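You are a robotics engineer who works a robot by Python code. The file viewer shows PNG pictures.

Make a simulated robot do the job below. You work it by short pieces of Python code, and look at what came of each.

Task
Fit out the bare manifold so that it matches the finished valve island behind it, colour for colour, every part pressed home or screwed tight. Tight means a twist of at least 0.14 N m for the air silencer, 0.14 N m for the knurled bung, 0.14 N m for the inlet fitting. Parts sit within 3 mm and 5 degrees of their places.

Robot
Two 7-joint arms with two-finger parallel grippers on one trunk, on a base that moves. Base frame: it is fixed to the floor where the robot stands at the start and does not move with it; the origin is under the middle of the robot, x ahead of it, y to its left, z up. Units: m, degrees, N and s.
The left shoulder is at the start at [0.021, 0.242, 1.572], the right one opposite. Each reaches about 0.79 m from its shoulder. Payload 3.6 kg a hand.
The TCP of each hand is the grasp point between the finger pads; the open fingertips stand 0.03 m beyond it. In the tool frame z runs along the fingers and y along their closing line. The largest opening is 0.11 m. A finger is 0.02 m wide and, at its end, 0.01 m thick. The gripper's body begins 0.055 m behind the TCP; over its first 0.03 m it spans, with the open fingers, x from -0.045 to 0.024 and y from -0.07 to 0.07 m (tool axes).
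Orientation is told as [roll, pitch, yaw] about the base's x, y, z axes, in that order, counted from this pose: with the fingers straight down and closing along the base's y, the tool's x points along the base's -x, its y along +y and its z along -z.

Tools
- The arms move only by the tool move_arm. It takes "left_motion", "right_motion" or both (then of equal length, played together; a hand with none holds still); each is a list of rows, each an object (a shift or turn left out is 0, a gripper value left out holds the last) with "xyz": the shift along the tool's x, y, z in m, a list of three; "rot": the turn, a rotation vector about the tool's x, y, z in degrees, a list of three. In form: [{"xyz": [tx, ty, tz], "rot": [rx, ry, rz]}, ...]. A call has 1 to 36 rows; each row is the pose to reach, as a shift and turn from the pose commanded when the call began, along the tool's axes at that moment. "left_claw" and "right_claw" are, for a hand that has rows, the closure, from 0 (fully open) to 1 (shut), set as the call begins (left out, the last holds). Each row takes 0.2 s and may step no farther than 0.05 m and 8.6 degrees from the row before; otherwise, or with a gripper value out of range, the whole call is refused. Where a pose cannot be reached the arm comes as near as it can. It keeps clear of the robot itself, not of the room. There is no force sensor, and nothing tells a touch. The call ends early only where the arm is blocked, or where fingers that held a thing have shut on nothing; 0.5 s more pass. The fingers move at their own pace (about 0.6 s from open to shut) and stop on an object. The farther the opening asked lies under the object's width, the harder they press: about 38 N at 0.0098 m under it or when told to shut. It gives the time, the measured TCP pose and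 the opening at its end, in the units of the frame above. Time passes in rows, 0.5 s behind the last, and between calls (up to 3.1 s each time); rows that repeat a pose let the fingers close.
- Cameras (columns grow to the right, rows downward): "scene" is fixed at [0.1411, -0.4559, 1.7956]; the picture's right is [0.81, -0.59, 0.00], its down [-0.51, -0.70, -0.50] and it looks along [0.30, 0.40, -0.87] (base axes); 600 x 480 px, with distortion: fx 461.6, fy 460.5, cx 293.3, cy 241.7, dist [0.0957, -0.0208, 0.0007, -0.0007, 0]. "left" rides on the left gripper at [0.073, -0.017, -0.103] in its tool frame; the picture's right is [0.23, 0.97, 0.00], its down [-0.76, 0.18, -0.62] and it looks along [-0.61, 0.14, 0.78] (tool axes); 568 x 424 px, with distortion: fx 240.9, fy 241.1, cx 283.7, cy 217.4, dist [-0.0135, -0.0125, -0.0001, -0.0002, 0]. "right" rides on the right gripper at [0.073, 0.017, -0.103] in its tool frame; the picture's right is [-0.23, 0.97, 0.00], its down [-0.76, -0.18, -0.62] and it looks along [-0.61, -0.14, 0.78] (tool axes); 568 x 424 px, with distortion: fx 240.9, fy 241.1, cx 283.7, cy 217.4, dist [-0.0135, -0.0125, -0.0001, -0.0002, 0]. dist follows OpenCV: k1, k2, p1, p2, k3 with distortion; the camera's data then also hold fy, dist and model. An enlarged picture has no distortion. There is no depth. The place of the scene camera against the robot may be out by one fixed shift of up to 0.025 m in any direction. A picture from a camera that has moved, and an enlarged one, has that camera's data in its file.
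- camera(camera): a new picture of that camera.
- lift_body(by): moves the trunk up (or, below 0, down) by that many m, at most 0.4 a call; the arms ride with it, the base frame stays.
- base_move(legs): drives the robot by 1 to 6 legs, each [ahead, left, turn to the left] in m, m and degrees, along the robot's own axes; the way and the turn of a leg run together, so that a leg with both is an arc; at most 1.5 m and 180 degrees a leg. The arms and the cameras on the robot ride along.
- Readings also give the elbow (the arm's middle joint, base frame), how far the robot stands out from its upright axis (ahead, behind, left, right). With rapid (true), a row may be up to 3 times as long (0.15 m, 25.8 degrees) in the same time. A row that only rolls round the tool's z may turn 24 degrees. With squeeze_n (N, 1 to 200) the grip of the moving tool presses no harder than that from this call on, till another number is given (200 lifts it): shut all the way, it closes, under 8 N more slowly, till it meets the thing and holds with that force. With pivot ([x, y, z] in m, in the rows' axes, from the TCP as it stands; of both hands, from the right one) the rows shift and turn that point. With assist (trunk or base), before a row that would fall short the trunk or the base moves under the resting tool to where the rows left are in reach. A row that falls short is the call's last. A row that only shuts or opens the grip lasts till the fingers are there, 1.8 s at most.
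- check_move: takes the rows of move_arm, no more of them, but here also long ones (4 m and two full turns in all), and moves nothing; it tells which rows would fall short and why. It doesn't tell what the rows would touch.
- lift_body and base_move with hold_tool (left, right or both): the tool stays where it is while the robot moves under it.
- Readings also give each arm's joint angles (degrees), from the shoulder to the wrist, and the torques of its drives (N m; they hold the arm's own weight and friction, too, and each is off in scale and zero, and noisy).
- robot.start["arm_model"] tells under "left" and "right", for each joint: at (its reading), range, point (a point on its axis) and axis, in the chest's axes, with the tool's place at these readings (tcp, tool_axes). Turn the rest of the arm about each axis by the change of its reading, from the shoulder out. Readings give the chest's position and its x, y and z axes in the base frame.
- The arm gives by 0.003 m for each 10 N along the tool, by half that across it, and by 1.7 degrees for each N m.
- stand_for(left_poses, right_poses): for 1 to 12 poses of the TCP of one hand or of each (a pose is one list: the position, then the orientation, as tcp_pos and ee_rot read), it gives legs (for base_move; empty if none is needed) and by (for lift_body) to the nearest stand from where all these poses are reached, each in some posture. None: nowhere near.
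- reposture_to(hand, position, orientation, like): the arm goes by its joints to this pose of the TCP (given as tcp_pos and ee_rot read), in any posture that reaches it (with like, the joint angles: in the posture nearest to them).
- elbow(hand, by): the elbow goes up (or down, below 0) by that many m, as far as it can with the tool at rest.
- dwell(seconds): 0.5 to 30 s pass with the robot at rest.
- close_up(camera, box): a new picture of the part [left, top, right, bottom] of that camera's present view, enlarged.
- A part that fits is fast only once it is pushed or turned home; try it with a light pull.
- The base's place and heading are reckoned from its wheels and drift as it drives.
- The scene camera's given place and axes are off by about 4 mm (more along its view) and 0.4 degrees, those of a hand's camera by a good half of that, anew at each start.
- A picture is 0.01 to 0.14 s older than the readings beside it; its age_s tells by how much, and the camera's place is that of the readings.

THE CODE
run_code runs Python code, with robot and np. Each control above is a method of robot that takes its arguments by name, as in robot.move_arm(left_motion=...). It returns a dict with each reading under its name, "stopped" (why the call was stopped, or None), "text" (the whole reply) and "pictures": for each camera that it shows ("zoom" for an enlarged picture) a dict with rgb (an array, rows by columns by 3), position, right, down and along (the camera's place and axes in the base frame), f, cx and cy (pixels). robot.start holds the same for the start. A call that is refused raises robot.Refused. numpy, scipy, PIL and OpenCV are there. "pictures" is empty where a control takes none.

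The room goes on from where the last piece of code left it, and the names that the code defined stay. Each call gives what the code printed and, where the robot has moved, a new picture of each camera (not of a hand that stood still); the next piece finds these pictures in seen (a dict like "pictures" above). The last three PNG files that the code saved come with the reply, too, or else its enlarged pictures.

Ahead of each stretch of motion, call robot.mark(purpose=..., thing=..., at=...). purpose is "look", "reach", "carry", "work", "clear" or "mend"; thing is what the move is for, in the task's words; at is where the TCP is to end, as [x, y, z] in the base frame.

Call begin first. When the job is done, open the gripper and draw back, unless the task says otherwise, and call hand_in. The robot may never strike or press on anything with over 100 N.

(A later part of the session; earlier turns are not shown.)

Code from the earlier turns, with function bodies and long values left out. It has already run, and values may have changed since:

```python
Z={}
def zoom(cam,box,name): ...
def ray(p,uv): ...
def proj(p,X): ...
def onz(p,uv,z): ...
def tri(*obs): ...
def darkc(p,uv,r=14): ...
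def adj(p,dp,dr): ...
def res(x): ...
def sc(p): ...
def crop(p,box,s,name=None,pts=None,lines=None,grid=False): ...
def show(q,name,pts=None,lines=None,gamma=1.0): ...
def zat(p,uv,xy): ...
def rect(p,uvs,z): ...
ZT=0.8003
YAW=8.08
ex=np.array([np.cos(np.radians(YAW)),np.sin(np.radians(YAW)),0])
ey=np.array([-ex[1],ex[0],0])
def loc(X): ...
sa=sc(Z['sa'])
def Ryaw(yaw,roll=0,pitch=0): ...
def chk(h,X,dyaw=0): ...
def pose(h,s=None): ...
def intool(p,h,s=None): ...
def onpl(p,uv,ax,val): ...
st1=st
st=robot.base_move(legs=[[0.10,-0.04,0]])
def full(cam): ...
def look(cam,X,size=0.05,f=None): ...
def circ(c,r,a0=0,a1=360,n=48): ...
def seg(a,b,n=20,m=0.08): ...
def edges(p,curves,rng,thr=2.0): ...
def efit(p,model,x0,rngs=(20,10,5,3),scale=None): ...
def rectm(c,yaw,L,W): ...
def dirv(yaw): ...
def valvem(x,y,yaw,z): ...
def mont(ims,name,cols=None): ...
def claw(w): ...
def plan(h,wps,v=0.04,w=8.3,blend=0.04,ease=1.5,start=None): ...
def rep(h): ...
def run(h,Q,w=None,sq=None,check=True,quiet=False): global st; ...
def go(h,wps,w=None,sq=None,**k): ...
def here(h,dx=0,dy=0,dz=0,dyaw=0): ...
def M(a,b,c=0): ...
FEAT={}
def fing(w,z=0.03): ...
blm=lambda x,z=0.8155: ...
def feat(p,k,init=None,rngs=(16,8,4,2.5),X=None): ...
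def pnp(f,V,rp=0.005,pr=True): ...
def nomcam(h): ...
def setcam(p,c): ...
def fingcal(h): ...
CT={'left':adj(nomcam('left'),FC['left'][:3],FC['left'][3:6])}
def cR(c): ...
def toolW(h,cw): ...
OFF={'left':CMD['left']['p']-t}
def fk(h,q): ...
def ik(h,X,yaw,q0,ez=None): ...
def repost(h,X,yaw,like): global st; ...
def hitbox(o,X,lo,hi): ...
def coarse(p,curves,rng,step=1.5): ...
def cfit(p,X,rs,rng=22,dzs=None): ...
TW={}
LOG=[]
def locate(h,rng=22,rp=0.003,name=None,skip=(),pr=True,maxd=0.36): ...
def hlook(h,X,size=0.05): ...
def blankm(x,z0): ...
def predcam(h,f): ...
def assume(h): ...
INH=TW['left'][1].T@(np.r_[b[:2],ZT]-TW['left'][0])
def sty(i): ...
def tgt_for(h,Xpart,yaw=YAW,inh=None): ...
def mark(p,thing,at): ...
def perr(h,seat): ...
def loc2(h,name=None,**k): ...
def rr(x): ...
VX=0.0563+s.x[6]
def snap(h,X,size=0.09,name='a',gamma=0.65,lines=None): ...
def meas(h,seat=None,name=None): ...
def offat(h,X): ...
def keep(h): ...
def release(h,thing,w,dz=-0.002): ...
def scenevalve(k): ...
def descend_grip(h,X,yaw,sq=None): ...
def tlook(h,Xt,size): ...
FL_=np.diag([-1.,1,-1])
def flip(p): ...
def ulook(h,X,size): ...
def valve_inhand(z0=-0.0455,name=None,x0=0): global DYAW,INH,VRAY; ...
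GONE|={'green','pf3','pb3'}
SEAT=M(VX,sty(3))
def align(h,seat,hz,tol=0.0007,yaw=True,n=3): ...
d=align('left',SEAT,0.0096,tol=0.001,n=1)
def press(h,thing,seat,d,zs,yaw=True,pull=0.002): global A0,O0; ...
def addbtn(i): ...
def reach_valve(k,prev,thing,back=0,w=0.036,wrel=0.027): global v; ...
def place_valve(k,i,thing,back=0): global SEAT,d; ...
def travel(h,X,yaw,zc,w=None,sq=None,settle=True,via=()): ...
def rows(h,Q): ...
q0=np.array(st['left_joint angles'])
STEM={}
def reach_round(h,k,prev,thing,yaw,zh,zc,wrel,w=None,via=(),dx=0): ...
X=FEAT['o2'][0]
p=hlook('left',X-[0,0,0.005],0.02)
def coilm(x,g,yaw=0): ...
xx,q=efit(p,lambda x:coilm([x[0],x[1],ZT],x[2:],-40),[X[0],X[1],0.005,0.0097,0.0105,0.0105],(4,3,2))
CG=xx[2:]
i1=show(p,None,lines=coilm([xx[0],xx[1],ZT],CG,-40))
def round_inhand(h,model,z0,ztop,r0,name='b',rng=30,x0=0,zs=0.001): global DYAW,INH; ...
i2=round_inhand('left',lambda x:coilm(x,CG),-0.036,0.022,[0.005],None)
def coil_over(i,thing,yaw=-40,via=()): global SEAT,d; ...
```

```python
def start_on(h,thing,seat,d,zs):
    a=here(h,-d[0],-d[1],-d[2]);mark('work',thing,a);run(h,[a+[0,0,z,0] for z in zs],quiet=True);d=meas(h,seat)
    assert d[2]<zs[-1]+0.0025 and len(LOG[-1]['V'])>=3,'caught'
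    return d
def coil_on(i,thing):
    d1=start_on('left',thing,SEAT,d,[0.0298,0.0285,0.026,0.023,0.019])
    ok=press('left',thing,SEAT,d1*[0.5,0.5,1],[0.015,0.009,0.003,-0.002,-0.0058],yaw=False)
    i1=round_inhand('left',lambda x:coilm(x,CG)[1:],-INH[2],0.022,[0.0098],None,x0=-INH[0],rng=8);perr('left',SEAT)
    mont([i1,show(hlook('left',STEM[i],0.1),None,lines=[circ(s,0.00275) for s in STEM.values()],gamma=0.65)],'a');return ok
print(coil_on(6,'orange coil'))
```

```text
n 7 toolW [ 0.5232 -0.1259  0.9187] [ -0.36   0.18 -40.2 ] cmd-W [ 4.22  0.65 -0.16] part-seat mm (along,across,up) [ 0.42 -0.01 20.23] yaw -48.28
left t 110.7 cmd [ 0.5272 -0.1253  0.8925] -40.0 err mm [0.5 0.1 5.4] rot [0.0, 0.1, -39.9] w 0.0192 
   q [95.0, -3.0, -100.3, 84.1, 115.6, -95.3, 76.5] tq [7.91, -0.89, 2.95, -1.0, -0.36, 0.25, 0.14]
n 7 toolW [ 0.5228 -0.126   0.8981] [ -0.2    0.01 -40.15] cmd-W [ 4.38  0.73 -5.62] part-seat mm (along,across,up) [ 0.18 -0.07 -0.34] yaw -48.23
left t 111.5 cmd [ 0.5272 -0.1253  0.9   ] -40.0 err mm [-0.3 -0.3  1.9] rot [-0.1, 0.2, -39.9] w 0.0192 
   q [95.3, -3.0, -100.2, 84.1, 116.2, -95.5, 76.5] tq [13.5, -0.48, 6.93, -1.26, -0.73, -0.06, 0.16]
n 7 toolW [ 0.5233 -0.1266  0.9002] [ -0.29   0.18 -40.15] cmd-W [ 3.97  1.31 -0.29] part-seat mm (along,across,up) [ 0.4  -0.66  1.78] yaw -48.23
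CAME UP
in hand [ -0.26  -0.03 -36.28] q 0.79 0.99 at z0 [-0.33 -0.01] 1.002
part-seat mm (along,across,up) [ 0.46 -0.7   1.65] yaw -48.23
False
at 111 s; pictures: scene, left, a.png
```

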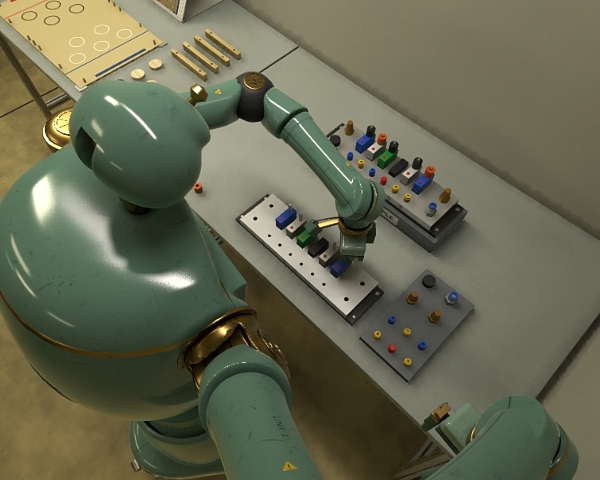

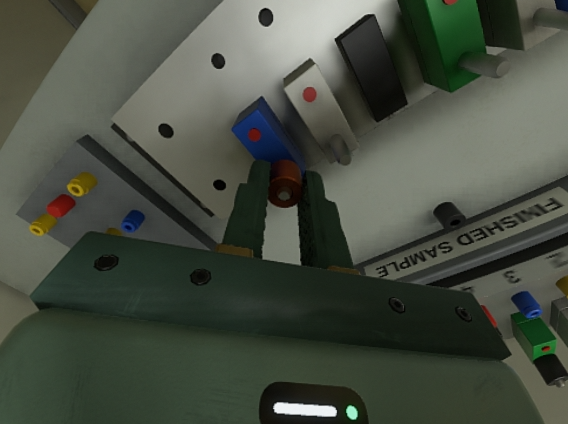

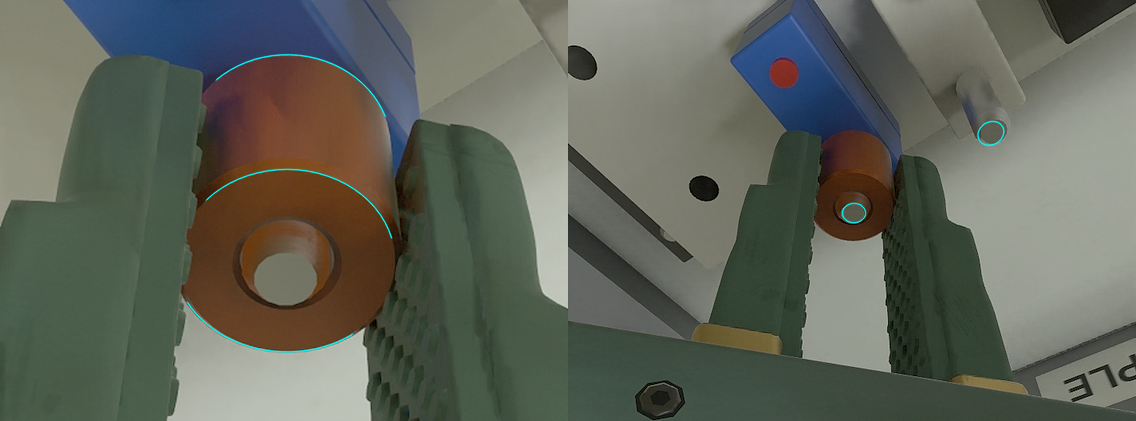

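```python
X=FEAT['btn6'][0];Xm,s_,q,ln=cfit(hlook('left',X,0.02),X,[0.0035],12);print('btn6',(Xm-X)*1e3)
d=perr('left',SEAT);A0=here('left',-d[0]*0.6,-d[1]*0.6,-d[2]-0.0004);O0=OFF['left'].copy()
mark('mend','orange coil',A0)
run('left',[A0+[0,0,z,0] for z in[0.007,0.016,0.025,0.030]]);d=meas('left',SEAT)
d1=start_on('left','orange coil',SEAT,d,[0.0285,0.026,0.023,0.019])
A0=here('left',-d1[0]*0.5,-d1[1]*0.5,-d1[2]-0.0004);O0=OFF['left'].copy()
run('left',[A0+[0,0,z,0] for z in[0.015,0.009,0.004,0.0,-0.004,-0.008]]);OFF['left']=O0-[0,0,0.008];d=meas('left',SEAT)
run('left',[A0+[0,0,z,0] for z in[-0.004,-0.001,0.0003,0.001]]);OFF['left']=O0+[0,0,0.001];d=meas('left',SEAT);snap('left',STEM[6],0.06)
```

```text
btn6 [-0.0141 -0.8764  0.    ]
part-seat mm (along,across,up) [ 0.46 -0.7   1.65] yaw -48.23
left t 112.7 cmd [ 0.5269 -0.1249  0.9279] -40.0 err mm [-0.1 -0.9 -0.3] rot [-0.1, 0.1, -39.9] w 0.0192 
   q [98.7, -2.6, -98.9, 85.4, 119.9, -97.4, 77.7] tq [13.27, 0.26, 6.66, -0.61, 0.2, -0.08, 0.2]
n 7 toolW [ 0.5238 -0.1269  0.9276] [ -0.27   0.05 -40.13] cmd-W [3.06 1.98 0.32] part-seat mm (along,across,up) [ 1.05 -1.13 28.99] yaw -48.21
n 7 toolW [ 0.5228 -0.125   0.9182] [ -0.35   0.02 -40.16] cmd-W [ 2.88  0.98 -0.31] part-seat mm (along,across,up) [ 0.3   0.92 19.63] yaw -48.24
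left t 115.7 cmd [ 0.5256 -0.1245  0.8899] -40.0 err mm [ 0.4 -1.3  8.5] rot [0.0, -0.1, -40.1] w 0.0192 
   q [95.1, -2.9, -100.5, 84.4, 115.4, -95.0, 76.5] tq [5.57, -1.53, 0.86, 0.05, 0.87, 0.55, 0.22]
n 7 toolW [ 0.5225 -0.1257  0.8982] [ -0.21  -0.13 -40.17] cmd-W [ 3.15  1.3  -8.28] part-seat mm (along,across,up) [-0.03  0.17 -0.44] yaw -48.25
left t 116.7 cmd [ 0.5256 -0.1245  0.8989] -40.0 err mm [ 0.5 -0.8 -0.4] rot [-0.3, -0.2, -40.0] w 0.0192 
   q [95.3, -2.5, -100.4, 84.9, 115.6, -94.9, 76.6] tq [13.18, 0.57, 6.1, -0.33, 0.29, -0.55, 0.19]
n 7 toolW [ 0.5226 -0.1254  0.8982] [ -0.39  -0.11 -40.17] cmd-W [3.01 0.9  0.68] part-seat mm (along,across,up) [ 0.06  0.48 -0.39] yaw -48.25
at 117 s; pictures: scene, a.png
```

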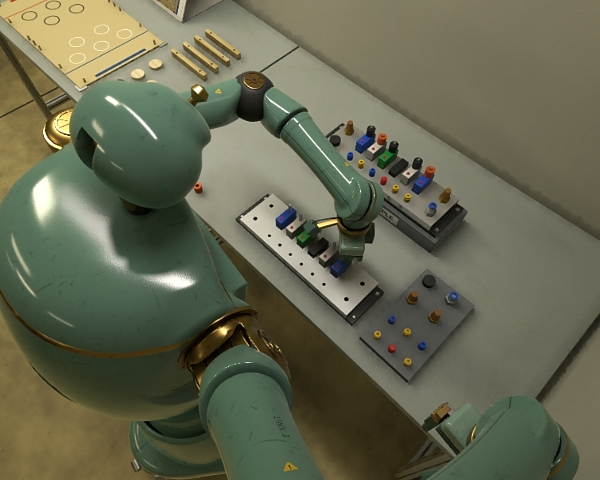

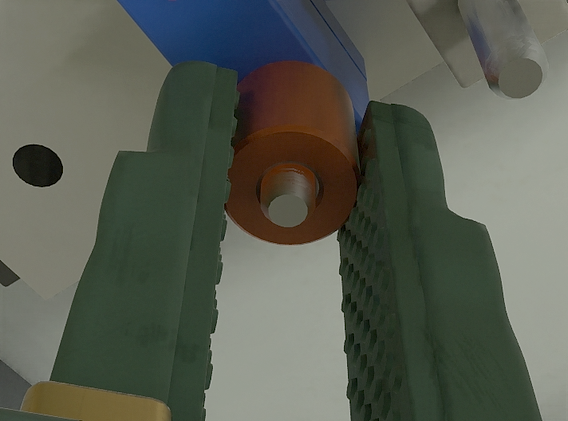

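```python
locate('left',rng=12,name='a')
for k in['btn6','btn5','btn3']:
    X=FEAT[k][0];Xm,s_,q,ln=cfit(hlook('left',X,0.02),X,[0.0035],12);print(k,((Xm-X)*1e3).round(2),q,s_,loc(Xm)*1e3)
for i in[6,5]:
    X=STEM[i];Xm,s_,q,ln=cfit(hlook('left',X,0.02),X,[0.00275],12);print(i,((Xm-X)*1e3).round(2),q,s_)
for L_ in LOG[-9:]:
    t,Rm,e=L_['tw'];cp=t+Rm@CT['left']['position'];dR=(Rm@cR(CT['left']))@cR(L_['c']).T;out={}
    for k in['btn6','btn5']:
        if k in L_['V']:
            dd=dR@(L_['V'][k]-L_['c']['position']);X=FEAT[k][0];out[k]=((cp+dd*(X[2]-cp[2])/dd[2]-X)*1e3).round(2)[:2]
    print(L_['t'],t,list(L_['V']),out)
```

```text
locate left {'h5': 0.01, 'h6': 0.01, 'FR': 0.04, 'BR': 0.05, 'k3': 0.14, 'btn5': 0.35, 'btn6': 0.41}
  toolW [ 0.5226 -0.1253  0.8982] [ -0.39  -0.11 -40.18] cmd-W [3.01 0.9  0.68] camread-W [3.08 1.3  0.04] dr [-0.11  0.12 -0.2 ]
btn6 [-0.09 -0.41  0.  ] 1.0 1.011486803348143 [ 40.3021 -90.0096  33.03  ]
btn5 [-0.32  0.16  0.  ] 1.0 1.0092882864398436 [ 40.3606 -53.4526  33.03  ]
btn3 [-0.25 -0.02  0.  ] 0.54 1.0137334608595514 [40.2018 18.3246 33.03  ]
6 [-0.07  0.44  0.  ] 0.92 1.0175393376809185
5 [-0.01  0.78  0.  ] 0.92 1.0133577864314594
108.2 [ 0.5206 -0.1242  0.9288] ['h5', 'h6', 'FR', 'BR', 'k3', 'btn5', 'btn6'] {'btn6': array([-0.14, -0.57]), 'btn5': array([-0.31,  0.12])}
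109.5 [ 0.5232 -0.1259  0.9187] ['h5', 'h6', 'FR', 'BR', 'k3', 'btn5', 'btn6'] {'btn6': array([-0.08, -0.63]), 'btn5': array([-0.3 ,  0.18])}
110.7 [ 0.5228 -0.126   0.8981] ['h5', 'h6', 'FR', 'BR', 'k3', 'btn5', 'btn6'] {'btn6': array([-0.01, -0.68]), 'btn5': array([-0.31,  0.17])}
111.5 [ 0.5233 -0.1266  0.9002] ['h5', 'h6', 'FR', 'BR', 'k3', 'btn5', 'btn6'] {'btn6': array([-0.01, -0.88]), 'btn5': array([-0.32,  0.16])}
112.7 [ 0.5238 -0.1269  0.9276] ['h5', 'h6', 'FR', 'BR', 'k3', 'btn5', 'btn6'] {'btn6': array([-0.06, -0.77]), 'btn5': array([-0.35,  0.17])}
114.4 [ 0.5228 -0.125   0.9182] ['h5', 'h6', 'FR', 'BR', 'k3', 'btn5', 'btn6'] {'btn6': array([-0.12, -0.22]), 'btn5': array([-0.32,  0.15])}
115.7 [ 0.5225 -0.1257  0.8982] ['h5', 'h6', 'FR', 'BR', 'k3', 'btn5', 'btn6'] {'btn6': array([-0.05, -0.61]), 'btn5': array([-0.31,  0.15])}
116.7 [ 0.5226 -0.1254  0.8982] ['h5', 'h6', 'FR', 'BR', 'k3', 'btn5', 'btn6'] {'btn6': array([-0.09, -0.41]), 'btn5': array([-0.32,  0.16])}
116.7 [ 0.5226 -0.1253  0.8982] ['h5', 'h6', 'FR', 'BR', 'k3', 'btn5', 'btn6'] {'btn6': array([-0.09, -0.41]), 'btn5': array([-0.32,  0.17])}
at 117 s; pictures: a.png
```

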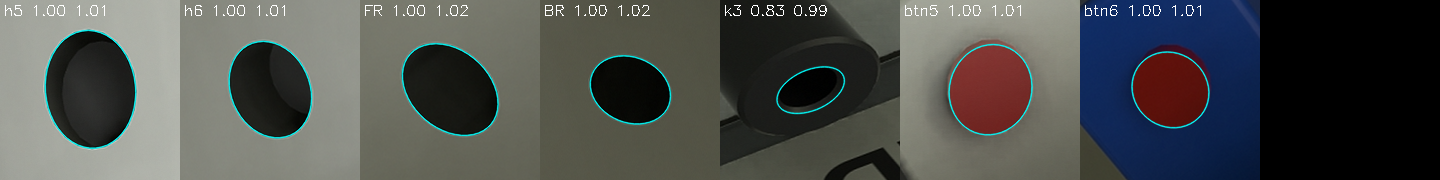

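```python
run('left',[here('left',dz=0.0006),here('left',dz=0.0012)]);OFF['left'][2]+=0.001;d=meas('left',SEAT);snap('left',STEM[6],0.06)
```

```text
left t 117.3 cmd [ 0.5256 -0.1245  0.9001] -40.0 err mm [0.9 1.  0. ] rot [0.0, -0.2, -40.0] w 0.0192 
   q [95.5, -2.4, -100.5, 85.3, 115.5, -94.9, 77.0] tq [12.42, -0.04, 6.18, 0.05, 0.77, -0.26, 0.17]
n 7 toolW [ 0.5223 -0.125   0.8993] [ -0.21  -0.13 -40.17] cmd-W [3.27 0.54 0.79] part-seat mm (along,across,up) [-0.04  0.93  0.7 ] yaw -48.25
at 117 s; pictures: scene, a.png
```

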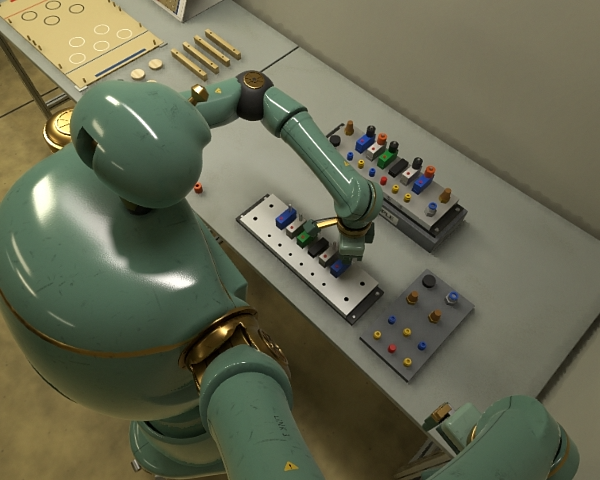

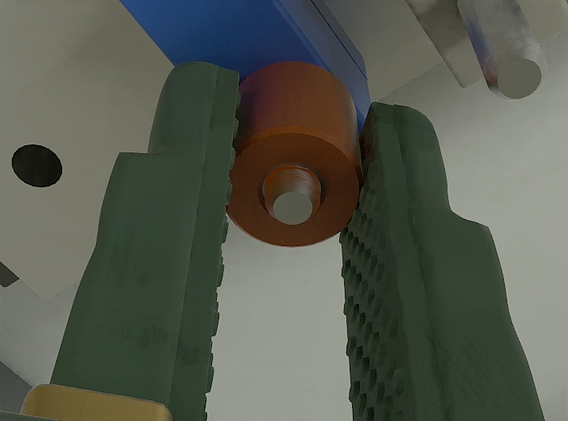

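```python
A0=here('left',-d[0]*0.6,-d[1]*0.6,0);A0[2]=0.8982
mark('mend','orange coil',A0)
run('left',[A0+[0,0,z,0] for z in[0.007,0.018,0.032,0.044,0.050,0.050,0.044,0.036,0.032,0.031]]);d=meas('left',SEAT)
d1=start_on('left','orange coil',SEAT,d,[0.0295,0.027,0.023,0.019])
A0=here('left',-d1[0]*0.5,-d1[1]*0.5,-d1[2]-0.0004);O0=OFF['left'].copy()
for zs in [[0.014,0.008,0.004,0.002],[0.0008],[-0.0004],[-0.0016],[-0.005,-0.009,-0.0125,-0.0125]]:
    run('left',[A0+[0,0,z,0] for z in zs],quiet=True);OFF['left']=O0+[0,0,min(zs[-1],0)];print(zs[-1],st['left_joint torques'][:3],end=' ');d=meas('left',SEAT)
i1=round_inhand('left',lambda x:coilm(x,CG)[1:],-INH[2],0.022,[0.0098],'a',x0=-INH[0],rng=8);perr('left',SEAT)
```

```text
left t 119.5 cmd [ 0.5257 -0.125   0.9292] -40.0 err mm [0.2 0.8 2.6] rot [-0.2, 0.1, -40.0] w 0.0192 
   q [99.4, -2.4, -99.0, 86.1, 120.4, -97.2, 77.9] tq [12.47, -0.23, 6.6, -1.03, -0.04, 0.07, 0.12]
n 7 toolW [ 0.5225 -0.1257  0.931 ] [ -0.26   0.09 -40.17] cmd-W [ 3.18  0.66 -1.79] part-seat mm (along,across,up) [-0.07  0.33 32.4 ] yaw -48.25
n 7 toolW [ 0.5224 -0.1254  0.9154] [ -0.23   0.12 -40.16] cmd-W [3.43 0.05 0.37] part-seat mm (along,across,up) [-0.16  0.66 16.84] yaw -48.24
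0.002 [11.86, -1.3, 6.52] n 7 toolW [ 0.5224 -0.1263  0.9013] [ -0.2   -0.01 -40.14] cmd-W [ 3.57  0.65 -0.72] part-seat mm (along,across,up) [-0.23 -0.29  2.69] yaw -48.22
0.0008 [11.88, -0.5, 6.53] n 7 toolW [ 0.5224 -0.126   0.8998] [ -0.23   0.01 -40.17] cmd-W [ 3.58  0.39 -0.48] part-seat mm (along,across,up) [-0.22 -0.03  1.25] yaw -48.25
-0.0004 [12.3, -1.42, 6.2] n 7 toolW [ 0.5225 -0.1268  0.8985] [ -0.2   -0.03 -40.15] cmd-W [ 3.49  1.16 -0.32] part-seat mm (along,across,up) [-0.21 -0.82 -0.12] yaw -48.23
-0.0016 [11.33, -1.13, 5.79] n 7 toolW [ 0.5225 -0.1266  0.8984] [ -0.2    0.07 -40.14] cmd-W [ 3.49  0.98 -1.47] part-seat mm (along,across,up) [-0.22 -0.59 -0.17] yaw -48.22
-0.0125 [4.46, -0.95, -0.25] n 7 toolW [ 0.5224 -0.1264  0.8981] [ -0.18  -0.17 -40.2 ] cmd-W [  3.54   0.78 -12.02] part-seat mm (along,across,up) [-0.14 -0.49 -0.52] yaw -48.28
in hand [ -0.26  -0.04 -36.22] q 0.83 1.0 at z0 [-0.21  0.03] 1.003
part-seat mm (along,across,up) [-0.14 -0.49 -0.46] yaw -48.28
at 124 s; pictures: scene, a.png
```

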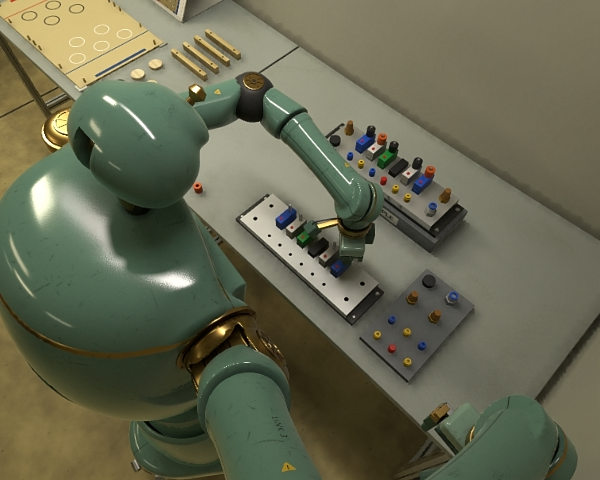

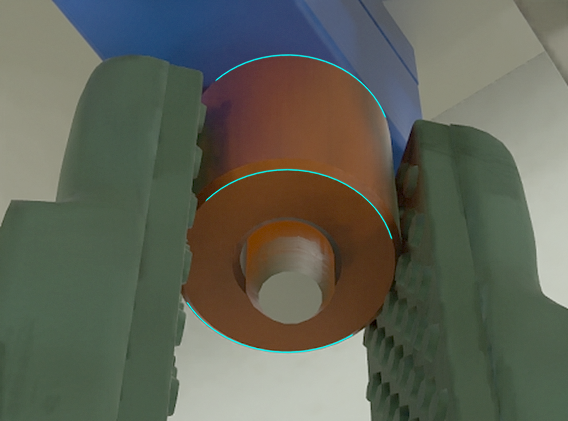

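```python
for zs in [[-0.008,-0.003,-0.001],[-0.0003],[0.0002],[0.0007],[0.0012]]:
    run('left',[A0+[0,0,z,0] for z in zs],quiet=True);OFF['left']=O0+[0,0,zs[-1]];print(zs[-1],st['left_joint torques'][:4],end=' ');d=meas('left',SEAT)
    if d[2]>0:break
snap('left',STEM[6],0.06)
```

```text
-0.001 [12.26, -0.29, 6.13, 0.02] n 7 toolW [ 0.5225 -0.1264  0.8981] [ -0.21  -0.05 -40.19] cmd-W [ 3.5   0.8  -0.55] part-seat mm (along,across,up) [-0.18 -0.48 -0.42] yaw -48.27
-0.0003 [12.58, -0.3, 6.7, -0.06] n 7 toolW [ 0.5224 -0.1261  0.8983] [ -0.23  -0.04 -40.16] cmd-W [ 3.53  0.49 -0.  ] part-seat mm (along,across,up) [-0.17 -0.16 -0.27] yaw -48.24
0.0002 [12.84, -0.27, 6.75, 0.11] n 7 toolW [ 0.5224 -0.1261  0.8985] [ -0.25  -0.04 -40.16] cmd-W [3.54 0.44 0.23] part-seat mm (along,across,up) [-0.18 -0.13 -0.  ] yaw -48.24
0.0007 [12.83, -0.15, 6.57, 0.05] n 7 toolW [ 0.5225 -0.1259  0.8991] [ -0.27  -0.06 -40.17] cmd-W [3.47 0.28 0.18] part-seat mm (along,across,up) [-0.09  0.    0.55] yaw -48.25
at 126 s; pictures: scene, a.png
```

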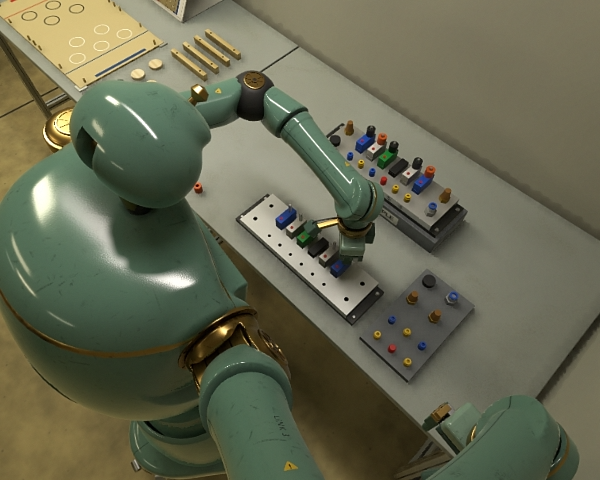

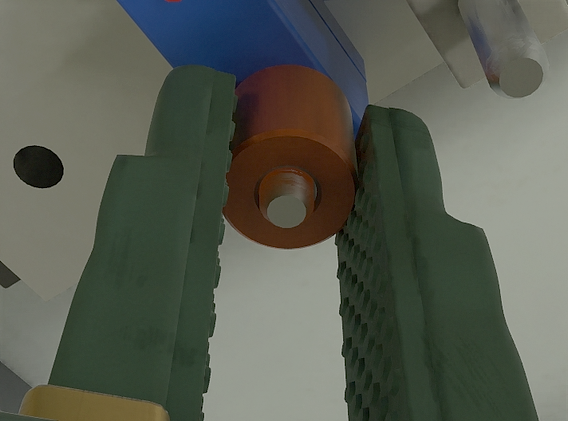

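```python
mark('work','orange coil',A0)
run('left',[A0+[0,0.0002,z,0] for z in[-0.002,-0.005,-0.008,-0.008,-0.003]]);OFF['left']=O0+[0,0,-0.003];d=meas('left',SEAT)
release('left','orange coil',0.027,dz=0.002);OFF['left']=O0.copy();meas('left')
p=hlook('left',STEM[6]-[0,0,0.012],0.02);xx,q=efit(p,lambda x:coilm(x,CG,-40)[1:],SEAT,(8,4,3,2));print('coil-seat',(xx-SEAT)*1e3,q);show(p,'b',lines=coilm(xx,CG,-40),gamma=0.65)
X=M(VX-0.012,sty(6),0.047);mark('reach','blue valve',X)
a=here('left');o=offat('left',X);tg=X+o
go('left',[[a[0],a[1],0.928,a[3]],[tg[0],tg[1],0.928,YAW],[tg[0],tg[1],0.897,YAW]],blend=0.008,v=0.02);OFF['left']=o;meas('left');print(loc(TW['left'][0])-loc(X));snap('left',X-[0,0,0.02],0.1)
```

```text
left t 127.1 cmd [ 0.526  -0.1254  0.8956] -40.0 err mm [0.4 0.3 1.5] rot [-0.1, 0.0, -40.1] w 0.0192 
   q [95.6, -2.8, -100.8, 84.6, 115.7, -94.6, 76.6] tq [10.11, -0.59, 4.19, -0.43, 0.44, -0.01, 0.18]
n 7 toolW [ 0.5226 -0.1259  0.8981] [ -0.23  -0.01 -40.15] cmd-W [ 3.38  0.46 -2.59] part-seat mm (along,across,up) [-0.    0.06 -0.39] yaw -48.23
released 0.0273
n 6 toolW [ 0.5219 -0.1256  0.8966] [ -0.18  -0.   -40.15] cmd-W [4.07 0.12 0.91] 
coil-seat [ 0.0234 -0.0182 -0.4986] 0.97
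left t 130.2 cmd [ 0.5    -0.1278  0.897 ] 8.1 err mm [-1.6  1.1 -0.4] rot [0.0, -0.2, 8.1] w 0.0273 
   q [102.6, -4.5, -108.4, 90.6, 117.6, -84.6, 126.6] tq [11.91, 0.72, 6.29, -1.08, -0.06, 0.08, 0.18]
n 12 toolW [ 0.4943 -0.1267  0.897 ] [-0.16 -0.02  7.93] cmd-W [ 5.69 -1.11  0.04] 
[-0.0017  0.0033  0.0197]
at 130 s; pictures: scene, left, b.png, a.png
```

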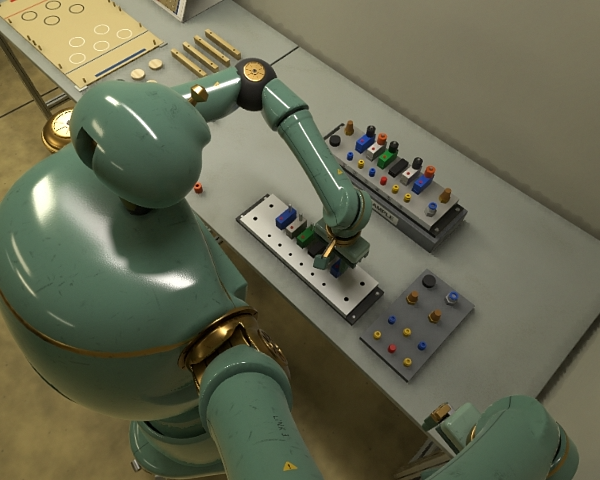

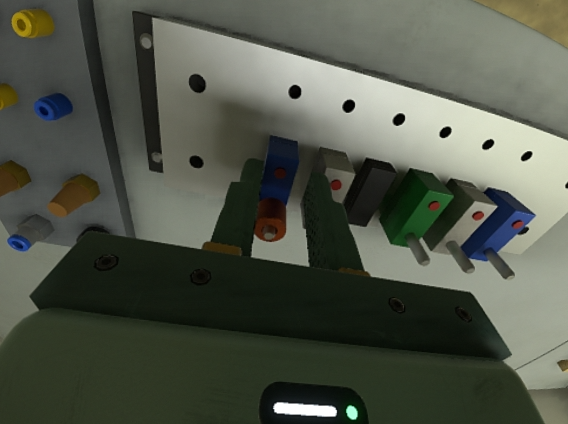

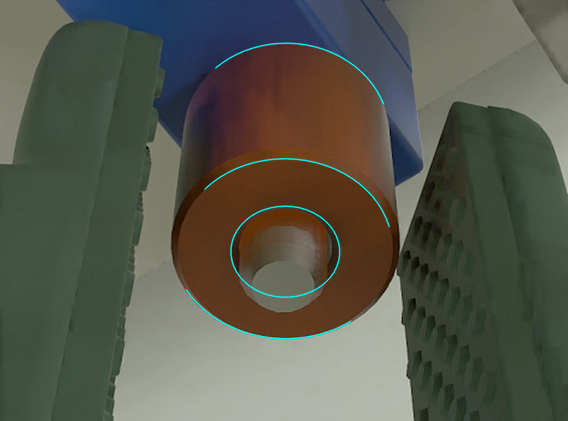

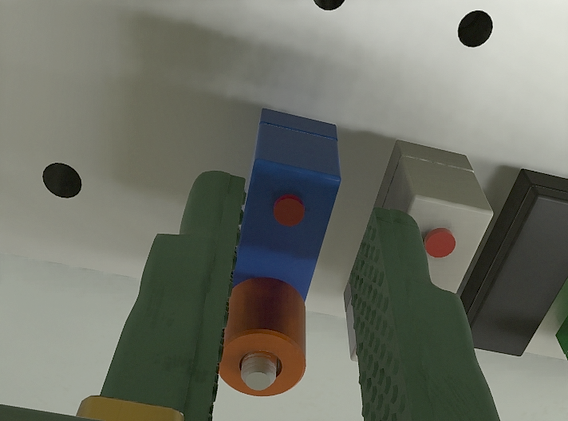

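```python
e=TW['left'][0]-X;run('left',[here('left',-e[0]*0.5,-e[1]*0.8,-0.002)],quiet=True);meas('left');print(loc(TW['left'][0])-loc(X))
descend_grip('left',X,YAW);meas('left');z0=TW['left'][0][2]
mark('work','blue valve',X)
run('left',[here('left',dz=0.0012),here('left',dz=0.0024)]);meas('left');print('rise',TW['left'][0][2]-z0);snap('left',X-[0,0,0.02],0.1)
```

```text
n 11 toolW [ 0.4961 -0.1296  0.8949] [-0.14 -0.02  7.88] cmd-W [ 4.93 -0.65  0.09] 
[-0.0003  0.0002  0.0176]
left t 132.5 cmd [ 0.5014 -0.1304  0.8774] 8.3 err mm [-0.3  0.3  0.2] rot [0.1, -0.2, 8.1] w 0.019 
   q [100.1, -5.7, -109.6, 87.9, 115.7, -83.6, 125.4] tq [12.33, -0.91, 6.83, -1.16, -0.04, 0.45, 0.17]
n 11 toolW [ 0.4969 -0.1302  0.8778] [ 0.05 -0.16  7.9 ] cmd-W [ 4.52 -0.25 -0.38] 
left t 133.1 cmd [ 0.5014 -0.1304  0.8798] 8.3 err mm [-0.3  0.3 -2.1] rot [0.2, 0.0, 8.1] w 0.019 
   q [100.1, -5.7, -109.6, 87.9, 115.8, -83.7, 125.4] tq [13.47, 0.55, 8.03, -2.22, -0.63, 0.13, 0.12]
n 11 toolW [ 0.497  -0.1302  0.8777] [ 0.1  -0.06  7.9 ] cmd-W [ 4.44 -0.23  2.08] 
rise -5.761836319295721e-05
at 133 s; pictures: scene, left, a.png
```

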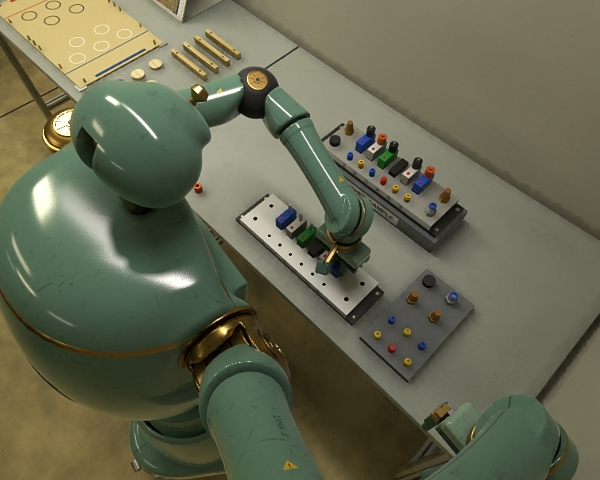

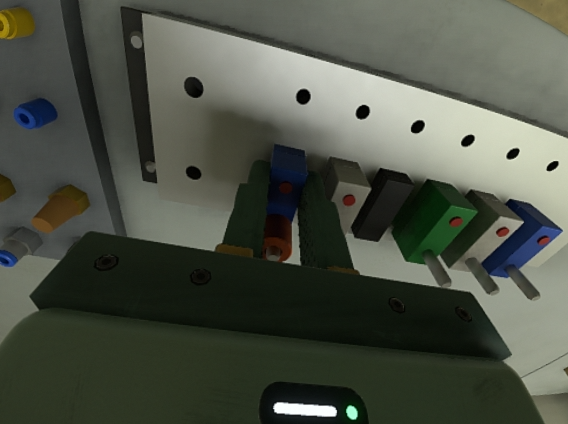

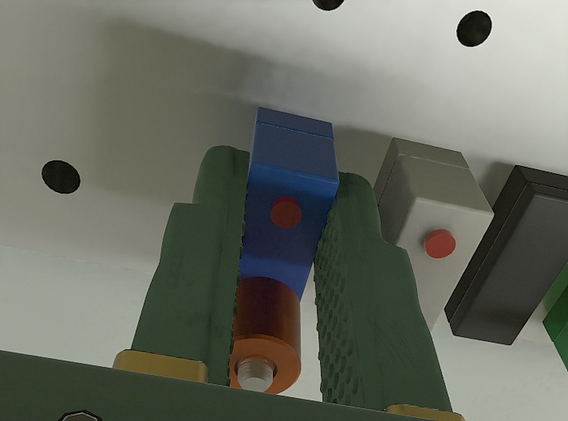

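```python
def boxl(lo,hi,t,Rm):
    C=np.array([[x,y,z] for x in(lo[0],hi[0]) for y in(lo[1],hi[1]) for z in(lo[2],hi[2])])@Rm.T+t
    return [C[[i,j]] for i in range(8) for j in range(i) if bin(i^j).count('1')==1]
t,Rm,e=TW['left'];p=look('scene',t+[0,0,0.05],0.16)
t1,R1=pose('left',st1)
mont([show(p,None,lines=boxl([-0.045,-0.07,-0.055],[0.024,0.07,-0.055],t,Rm),gamma=0.6),show(sc(Z['f3']),None,lines=boxl([-0.045,-0.02,-0.085],[0.024,0.02,-0.055],t1,R1),gamma=0.6)],'a')
for i,u in [(3,(316,345)),(4,(385,397))]:
    X=onz(sa,u,0.8965);print(i,X,(X-FEAT['k3'][0])@ex,(X-FEAT['k3'][0])@ey)
```

```text
3 [0.7153 0.0109 0.8965] 0.055541375559738995 0.01642005154960565
4 [ 0.72   -0.0254  0.8965] 0.055016779026639415 -0.02021805753830129
at 133 s; pictures: a.png
```

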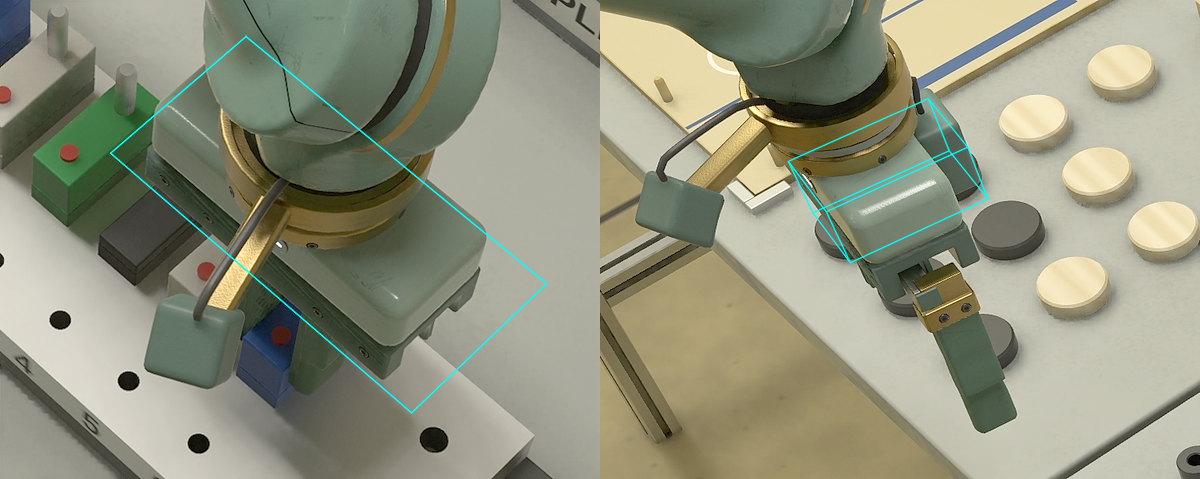

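```python
for k in list(FEAT):
    if k.startswith('btn'):i=int(k[3]);FEAT[k]=(M(VX-0.0158,sty(i)+{1:0,2:0.0002,3:0.0001,5:0.0005,6:0}[i],0.0335),[0.0035])
STEM[5]=STEM[5]+[0,0.0007,0]
print(reach_round('left','k3','blue valve','black coil',YAW,0.864,0.94,0.028,dx=0.001))
```

```text
released 0.0281
left t 136.5 cmd [ 0.6661 -0.0118  0.8651] 8.1 err mm [-0.5  1.4  0.1] rot [0.0, 0.0, 7.9] w 0.0281 
   q [93.7, 6.3, -103.9, 62.9, 117.8, -88.7, 91.2] tq [14.97, -0.44, 5.76, -0.89, -0.05, 0.05, 0.18]
locate left NONE
  toolW [ 0.6619 -0.0118  0.8644] [-0.01 -0.    7.96] cmd-W [ 4.22 -0.01  0.77] camread-W [2.52 1.54 0.93] dr [0. 0. 0.]
False
at 137 s; pictures: scene, left, a.png
```

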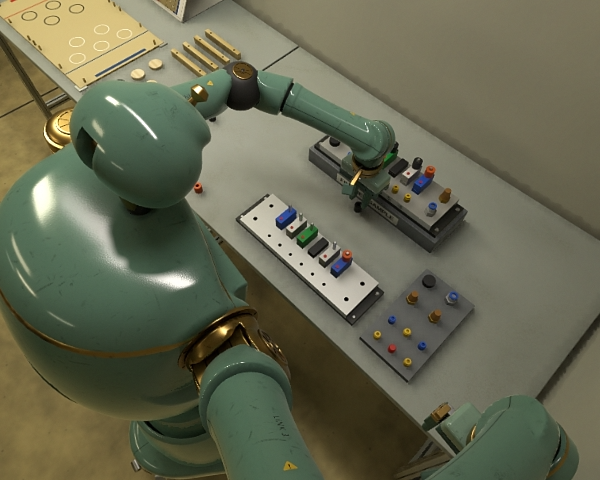

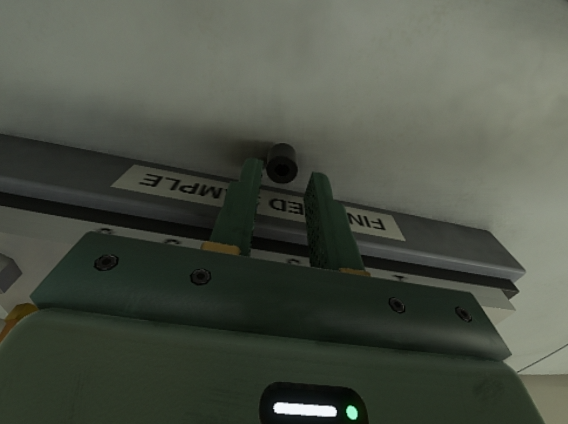

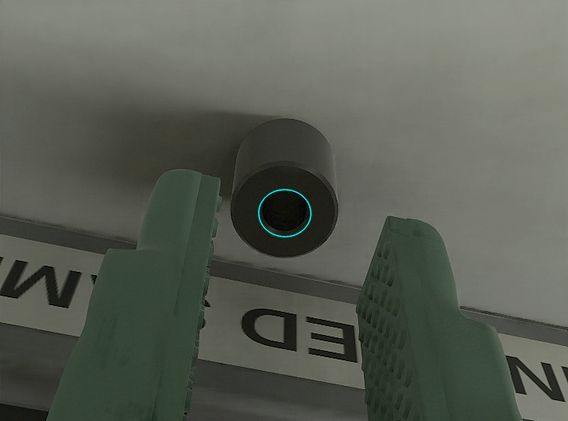

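```python
def round_inhand(h,model,z0,ztop,r0=None,name='b',rng=30,x0=0,y0=0,zs=None):
    global INH,DYAW,QQ
    full(h);p=ulook(h,[x0,y0,z0+ztop*0.6],0.02);X=np.array([x0,y0,z0+ztop]);c=onz(p,proj(p,X)+coarse(p,model([x0,y0,z0]),rng),X[2])
    x,q=efit(p,model,[c[0],c[1],z0],(5,3,2));INH=FL_@x;DYAW=0;QQ=q
    print('in hand',(x*1e3).round(2),'q',q,'at z0',(c[:2]*1e3).round(2),round(z0*1e3,1));return show(p,name,lines=model(x),gamma=0.55)
def pick_coil(k,zg,dx=0):
    h='left';i1=round_inhand(h,lambda x:coilm(x,CG),ZT-TW[h][0][2],0.022,name=None,rng=45);assert QQ>0.55 and abs(TW[h][0][2]-INH[2]-ZT)<0.003
    t,Rm,e=TW[h];X=t+Rm@INH-dx*dirv(e[2]);X[2]=(X[2]+ZT)/2+zg;keep(h)
    descend_grip(h,X,e[2]);GONE.add(k)
    i2=round_inhand(h,lambda x:coilm(x,CG),-zg,0.022,name=None,x0=dx);mont([i1,i2],'b');assert 0.017<st['left_width']<0.0215 and QQ>0.55
pick_coil('k3',0.039,0.001)
coil_over(5,'black coil',via=[[0.63,-0.03,0.965,0]])
```

```text
in hand [  1.34  -1.36 -65.64] q 0.9 at z0 [ 0.54 -1.51] -64.1
left t 138.2 cmd [ 0.6666 -0.0132  0.8393] 8.1 err mm [-0.1  1.  -0.3] rot [0.0, 0.0, 7.9] w 0.0198 
   q [90.5, 4.7, -104.1, 59.1, 115.2, -86.5, 88.7] tq [14.33, -0.97, 5.32, -1.05, 0.11, -0.03, 0.14]
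in hand [  0.49  -0.08 -38.8 ] q 0.92 at z0 [ 0.51 -0.12] -39.0
left t 141.3 cmd [ 0.5215 -0.0877  0.9321] -40.0 err mm [-2.7 -0.4 -0.8] rot [0.0, 0.0, -40.0] w 0.0198 
   q [98.8, 4.6, -98.1, 94.9, 119.0, -98.5, 80.5] tq [12.24, 0.24, 6.63, -0.58, -0.06, 0.08, 0.2]
in hand [  0.51  -0.09 -38.76] q 0.88 at z0 [ 0.52 -0.14] -38.8
n 8 toolW [ 0.5155 -0.0893  0.9313] [ -0.13  -0.01 -40.13] cmd-W [5.96 1.51 0.85] part-seat mm (along,across,up) [-1.4   0.16 30.2 ] yaw -48.21
at 141 s; pictures: scene, left, b.png, a.png
```

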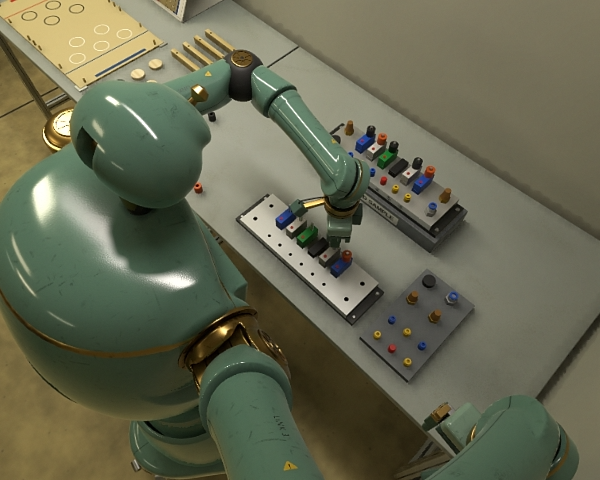

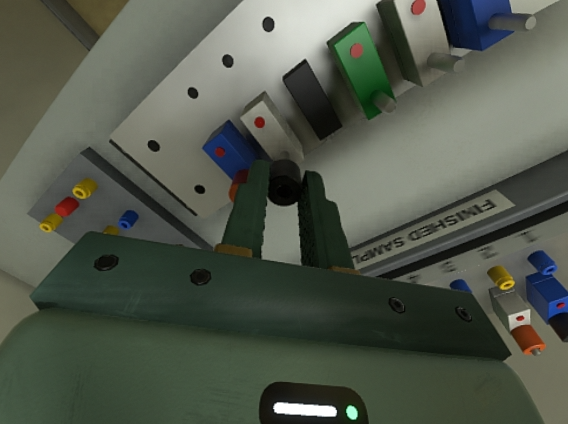

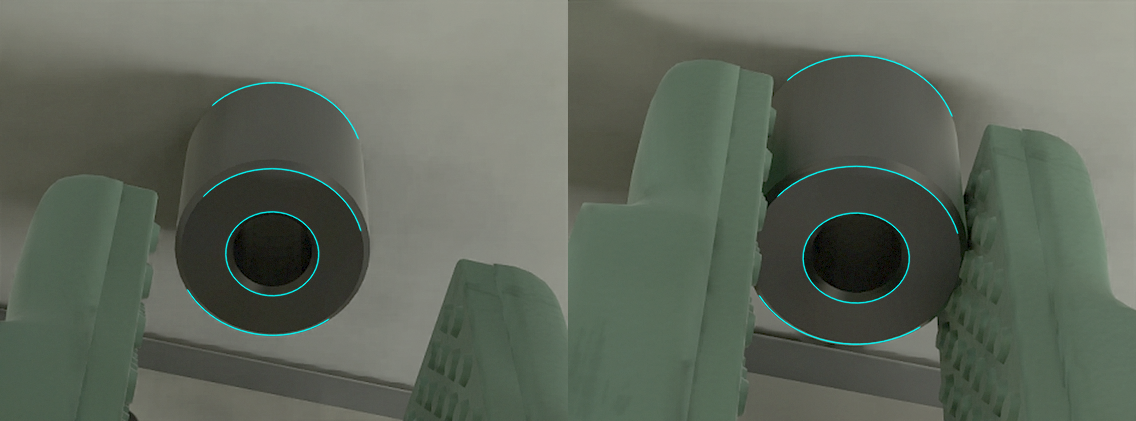

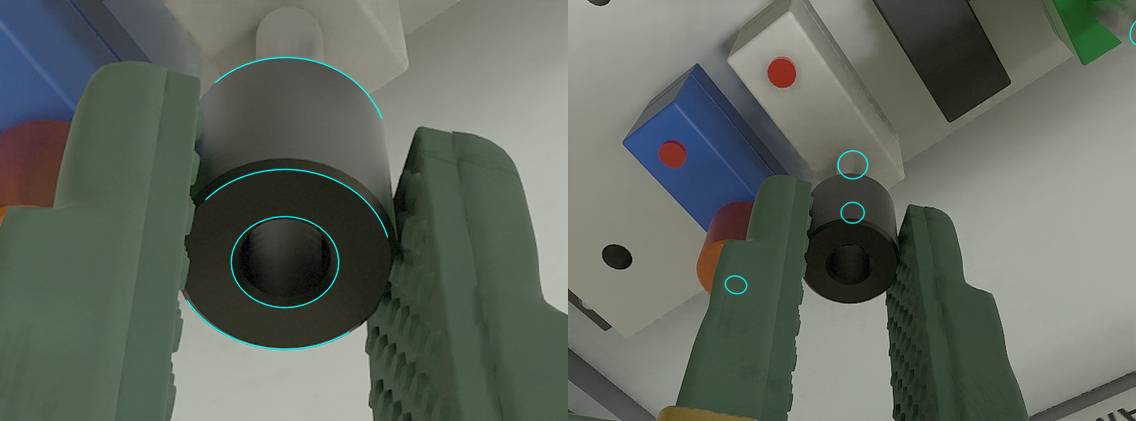

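```python
d1=start_on('left','black coil',SEAT,d*[0.8,0.8,1],[0.0298,0.0285,0.026,0.023,0.019])
ok=press('left','black coil',SEAT,d1*[0.6,0.6,1],[0.015,0.009,0.003,-0.002,-0.006,-0.009],yaw=False,pull=0.0018)
snap('left',STEM[5],0.07)
```

```text
n 8 toolW [ 0.517  -0.0882  0.9218] [ -0.18  -0.07 -40.13] cmd-W [ 5.59  0.52 -0.93] part-seat mm (along,across,up) [ 0.22  0.91 20.78] yaw -48.21
left t 144.0 cmd [ 0.5226 -0.0883  0.8911] -40.0 err mm [-1.3 -0.3  9.1] rot [-0.1, -0.2, -39.9] w 0.0198 
   q [94.9, 4.2, -99.6, 93.0, 114.2, -96.1, 78.7] tq [5.1, 0.22, -0.16, -1.29, -0.15, 0.01, 0.14]
n 8 toolW [ 0.5172 -0.0895  0.9008] [ -0.24  -0.25 -40.08] cmd-W [ 5.37  1.21 -9.65] part-seat mm (along,across,up) [ 0.26 -0.47 -0.28] yaw -48.16
left t 144.9 cmd [ 0.5226 -0.0883  0.9017] -40.0 err mm [-1.1 -0.6 -1.3] rot [0.0, 0.1, -40.0] w 0.0198 
   q [95.3, 4.1, -99.7, 93.1, 114.7, -96.3, 78.9] tq [12.82, -0.27, 6.75, -0.9, -0.32, -0.19, 0.15]
n 8 toolW [ 0.5174 -0.0898  0.9011] [ -0.17   0.02 -40.1 ] cmd-W [5.21 1.51 0.61] part-seat mm (along,across,up) [ 0.29 -0.63 -0.01] yaw -48.18
HOLDS
at 145 s; pictures: scene, left, a.png
```

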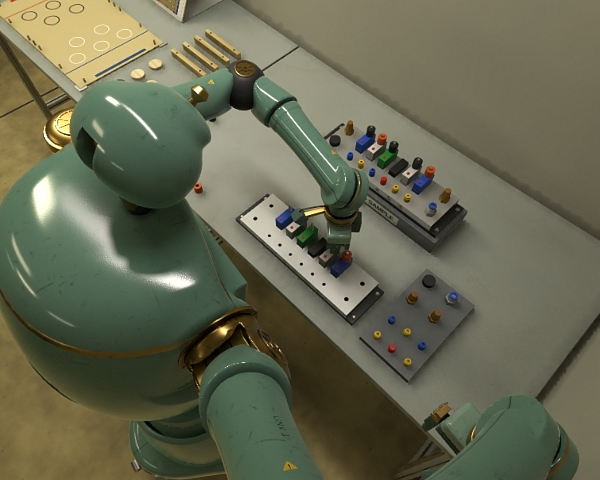

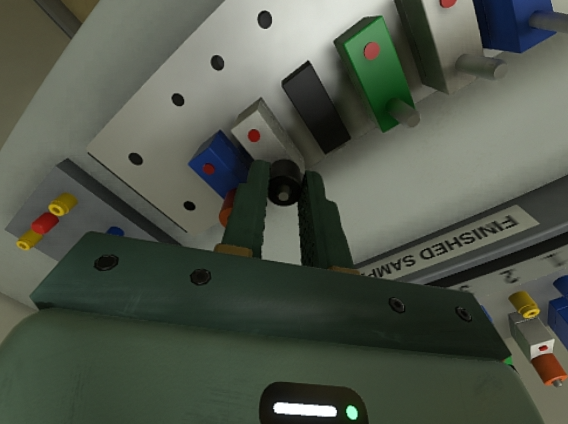

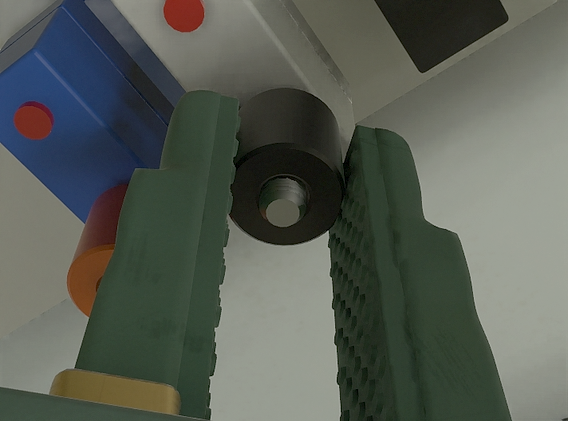

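```python
run('left',[here('left',dz=0.0007),here('left',dz=0.0014)]);d=meas('left',SEAT);snap('left',STEM[5],0.07)
```

```text
left t 145.6 cmd [ 0.5226 -0.0883  0.9031] -40.0 err mm [-1.7 -0.4 -0.6] rot [-0.1, 0.0, -40.0] w 0.0198 
   q [95.4, 4.4, -99.6, 93.4, 114.8, -96.3, 79.0] tq [13.23, 0.8, 6.7, -0.75, -0.36, -0.45, 0.17]
n 8 toolW [ 0.5172 -0.0894  0.9029] [ -0.26  -0.04 -40.11] cmd-W [5.34 1.1  0.18] part-seat mm (along,across,up) [ 0.21 -0.27  1.82] yaw -48.19
at 146 s; pictures: scene, a.png
```

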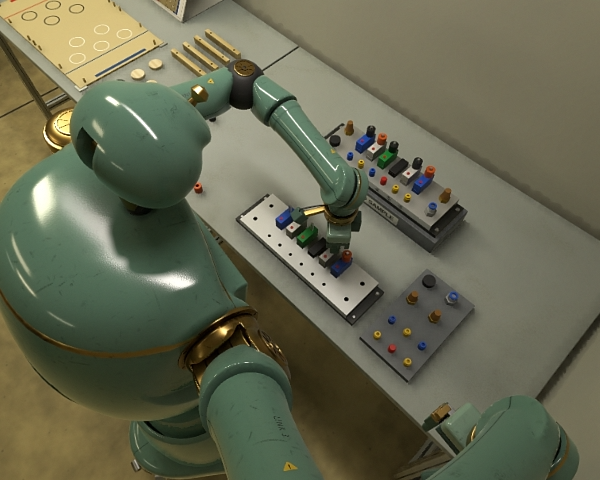

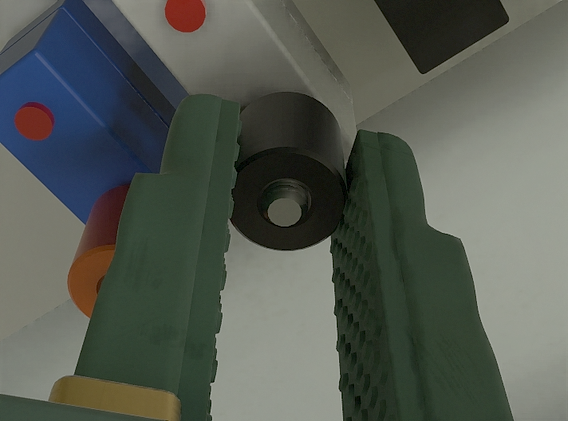

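```python
A0=here('left');A0[2]=0.9008
run('left',[A0+[0,0,z,0] for z in[0,-0.003,-0.007,-0.003]]);OFF['left'][2]=-0.003;d=meas('left',SEAT)
release('left','black coil',0.028,dz=0.003)
print(reach_round('left','k2',None,'black coil',-20,0.862,0.945,0.028))
```

```text
left t 146.6 cmd [ 0.5226 -0.0883  0.8978] -40.0 err mm [-1.7 -0.9  3.8] rot [0.0, 0.1, -39.9] w 0.0198 
   q [95.2, 4.0, -99.8, 92.8, 114.7, -96.3, 78.9] tq [10.86, 0.02, 4.57, -0.96, -0.55, -0.04, 0.2]
n 8 toolW [ 0.5174 -0.0899  0.9008] [ -0.12   0.01 -40.08] cmd-W [ 5.21  1.61 -3.04] part-seat mm (along,across,up) [ 0.31 -0.7  -0.22] yaw -48.16
released 0.0278
left t 152.5 cmd [0.5322 0.4746 0.863 ] -20.0 err mm [-0.5  1.4 -0.5] rot [0.0, -0.1, -20.0] w 0.0278 
   q [86.0, 79.7, -96.1, 90.8, 111.5, -84.1, 16.0] tq [7.78, 2.63, 6.31, -0.65, 0.05, -0.04, 0.16]
locate left {'k2': 0.0}
  toolW [0.5299 0.4751 0.862 ] [  0.01  -0.09 -19.99] cmd-W [ 2.27 -0.47  1.04] camread-W [ 0.25 -0.49 -0.67] dr [ 0. -0.  0.]
True
at 152 s; pictures: scene, left, a.png
```

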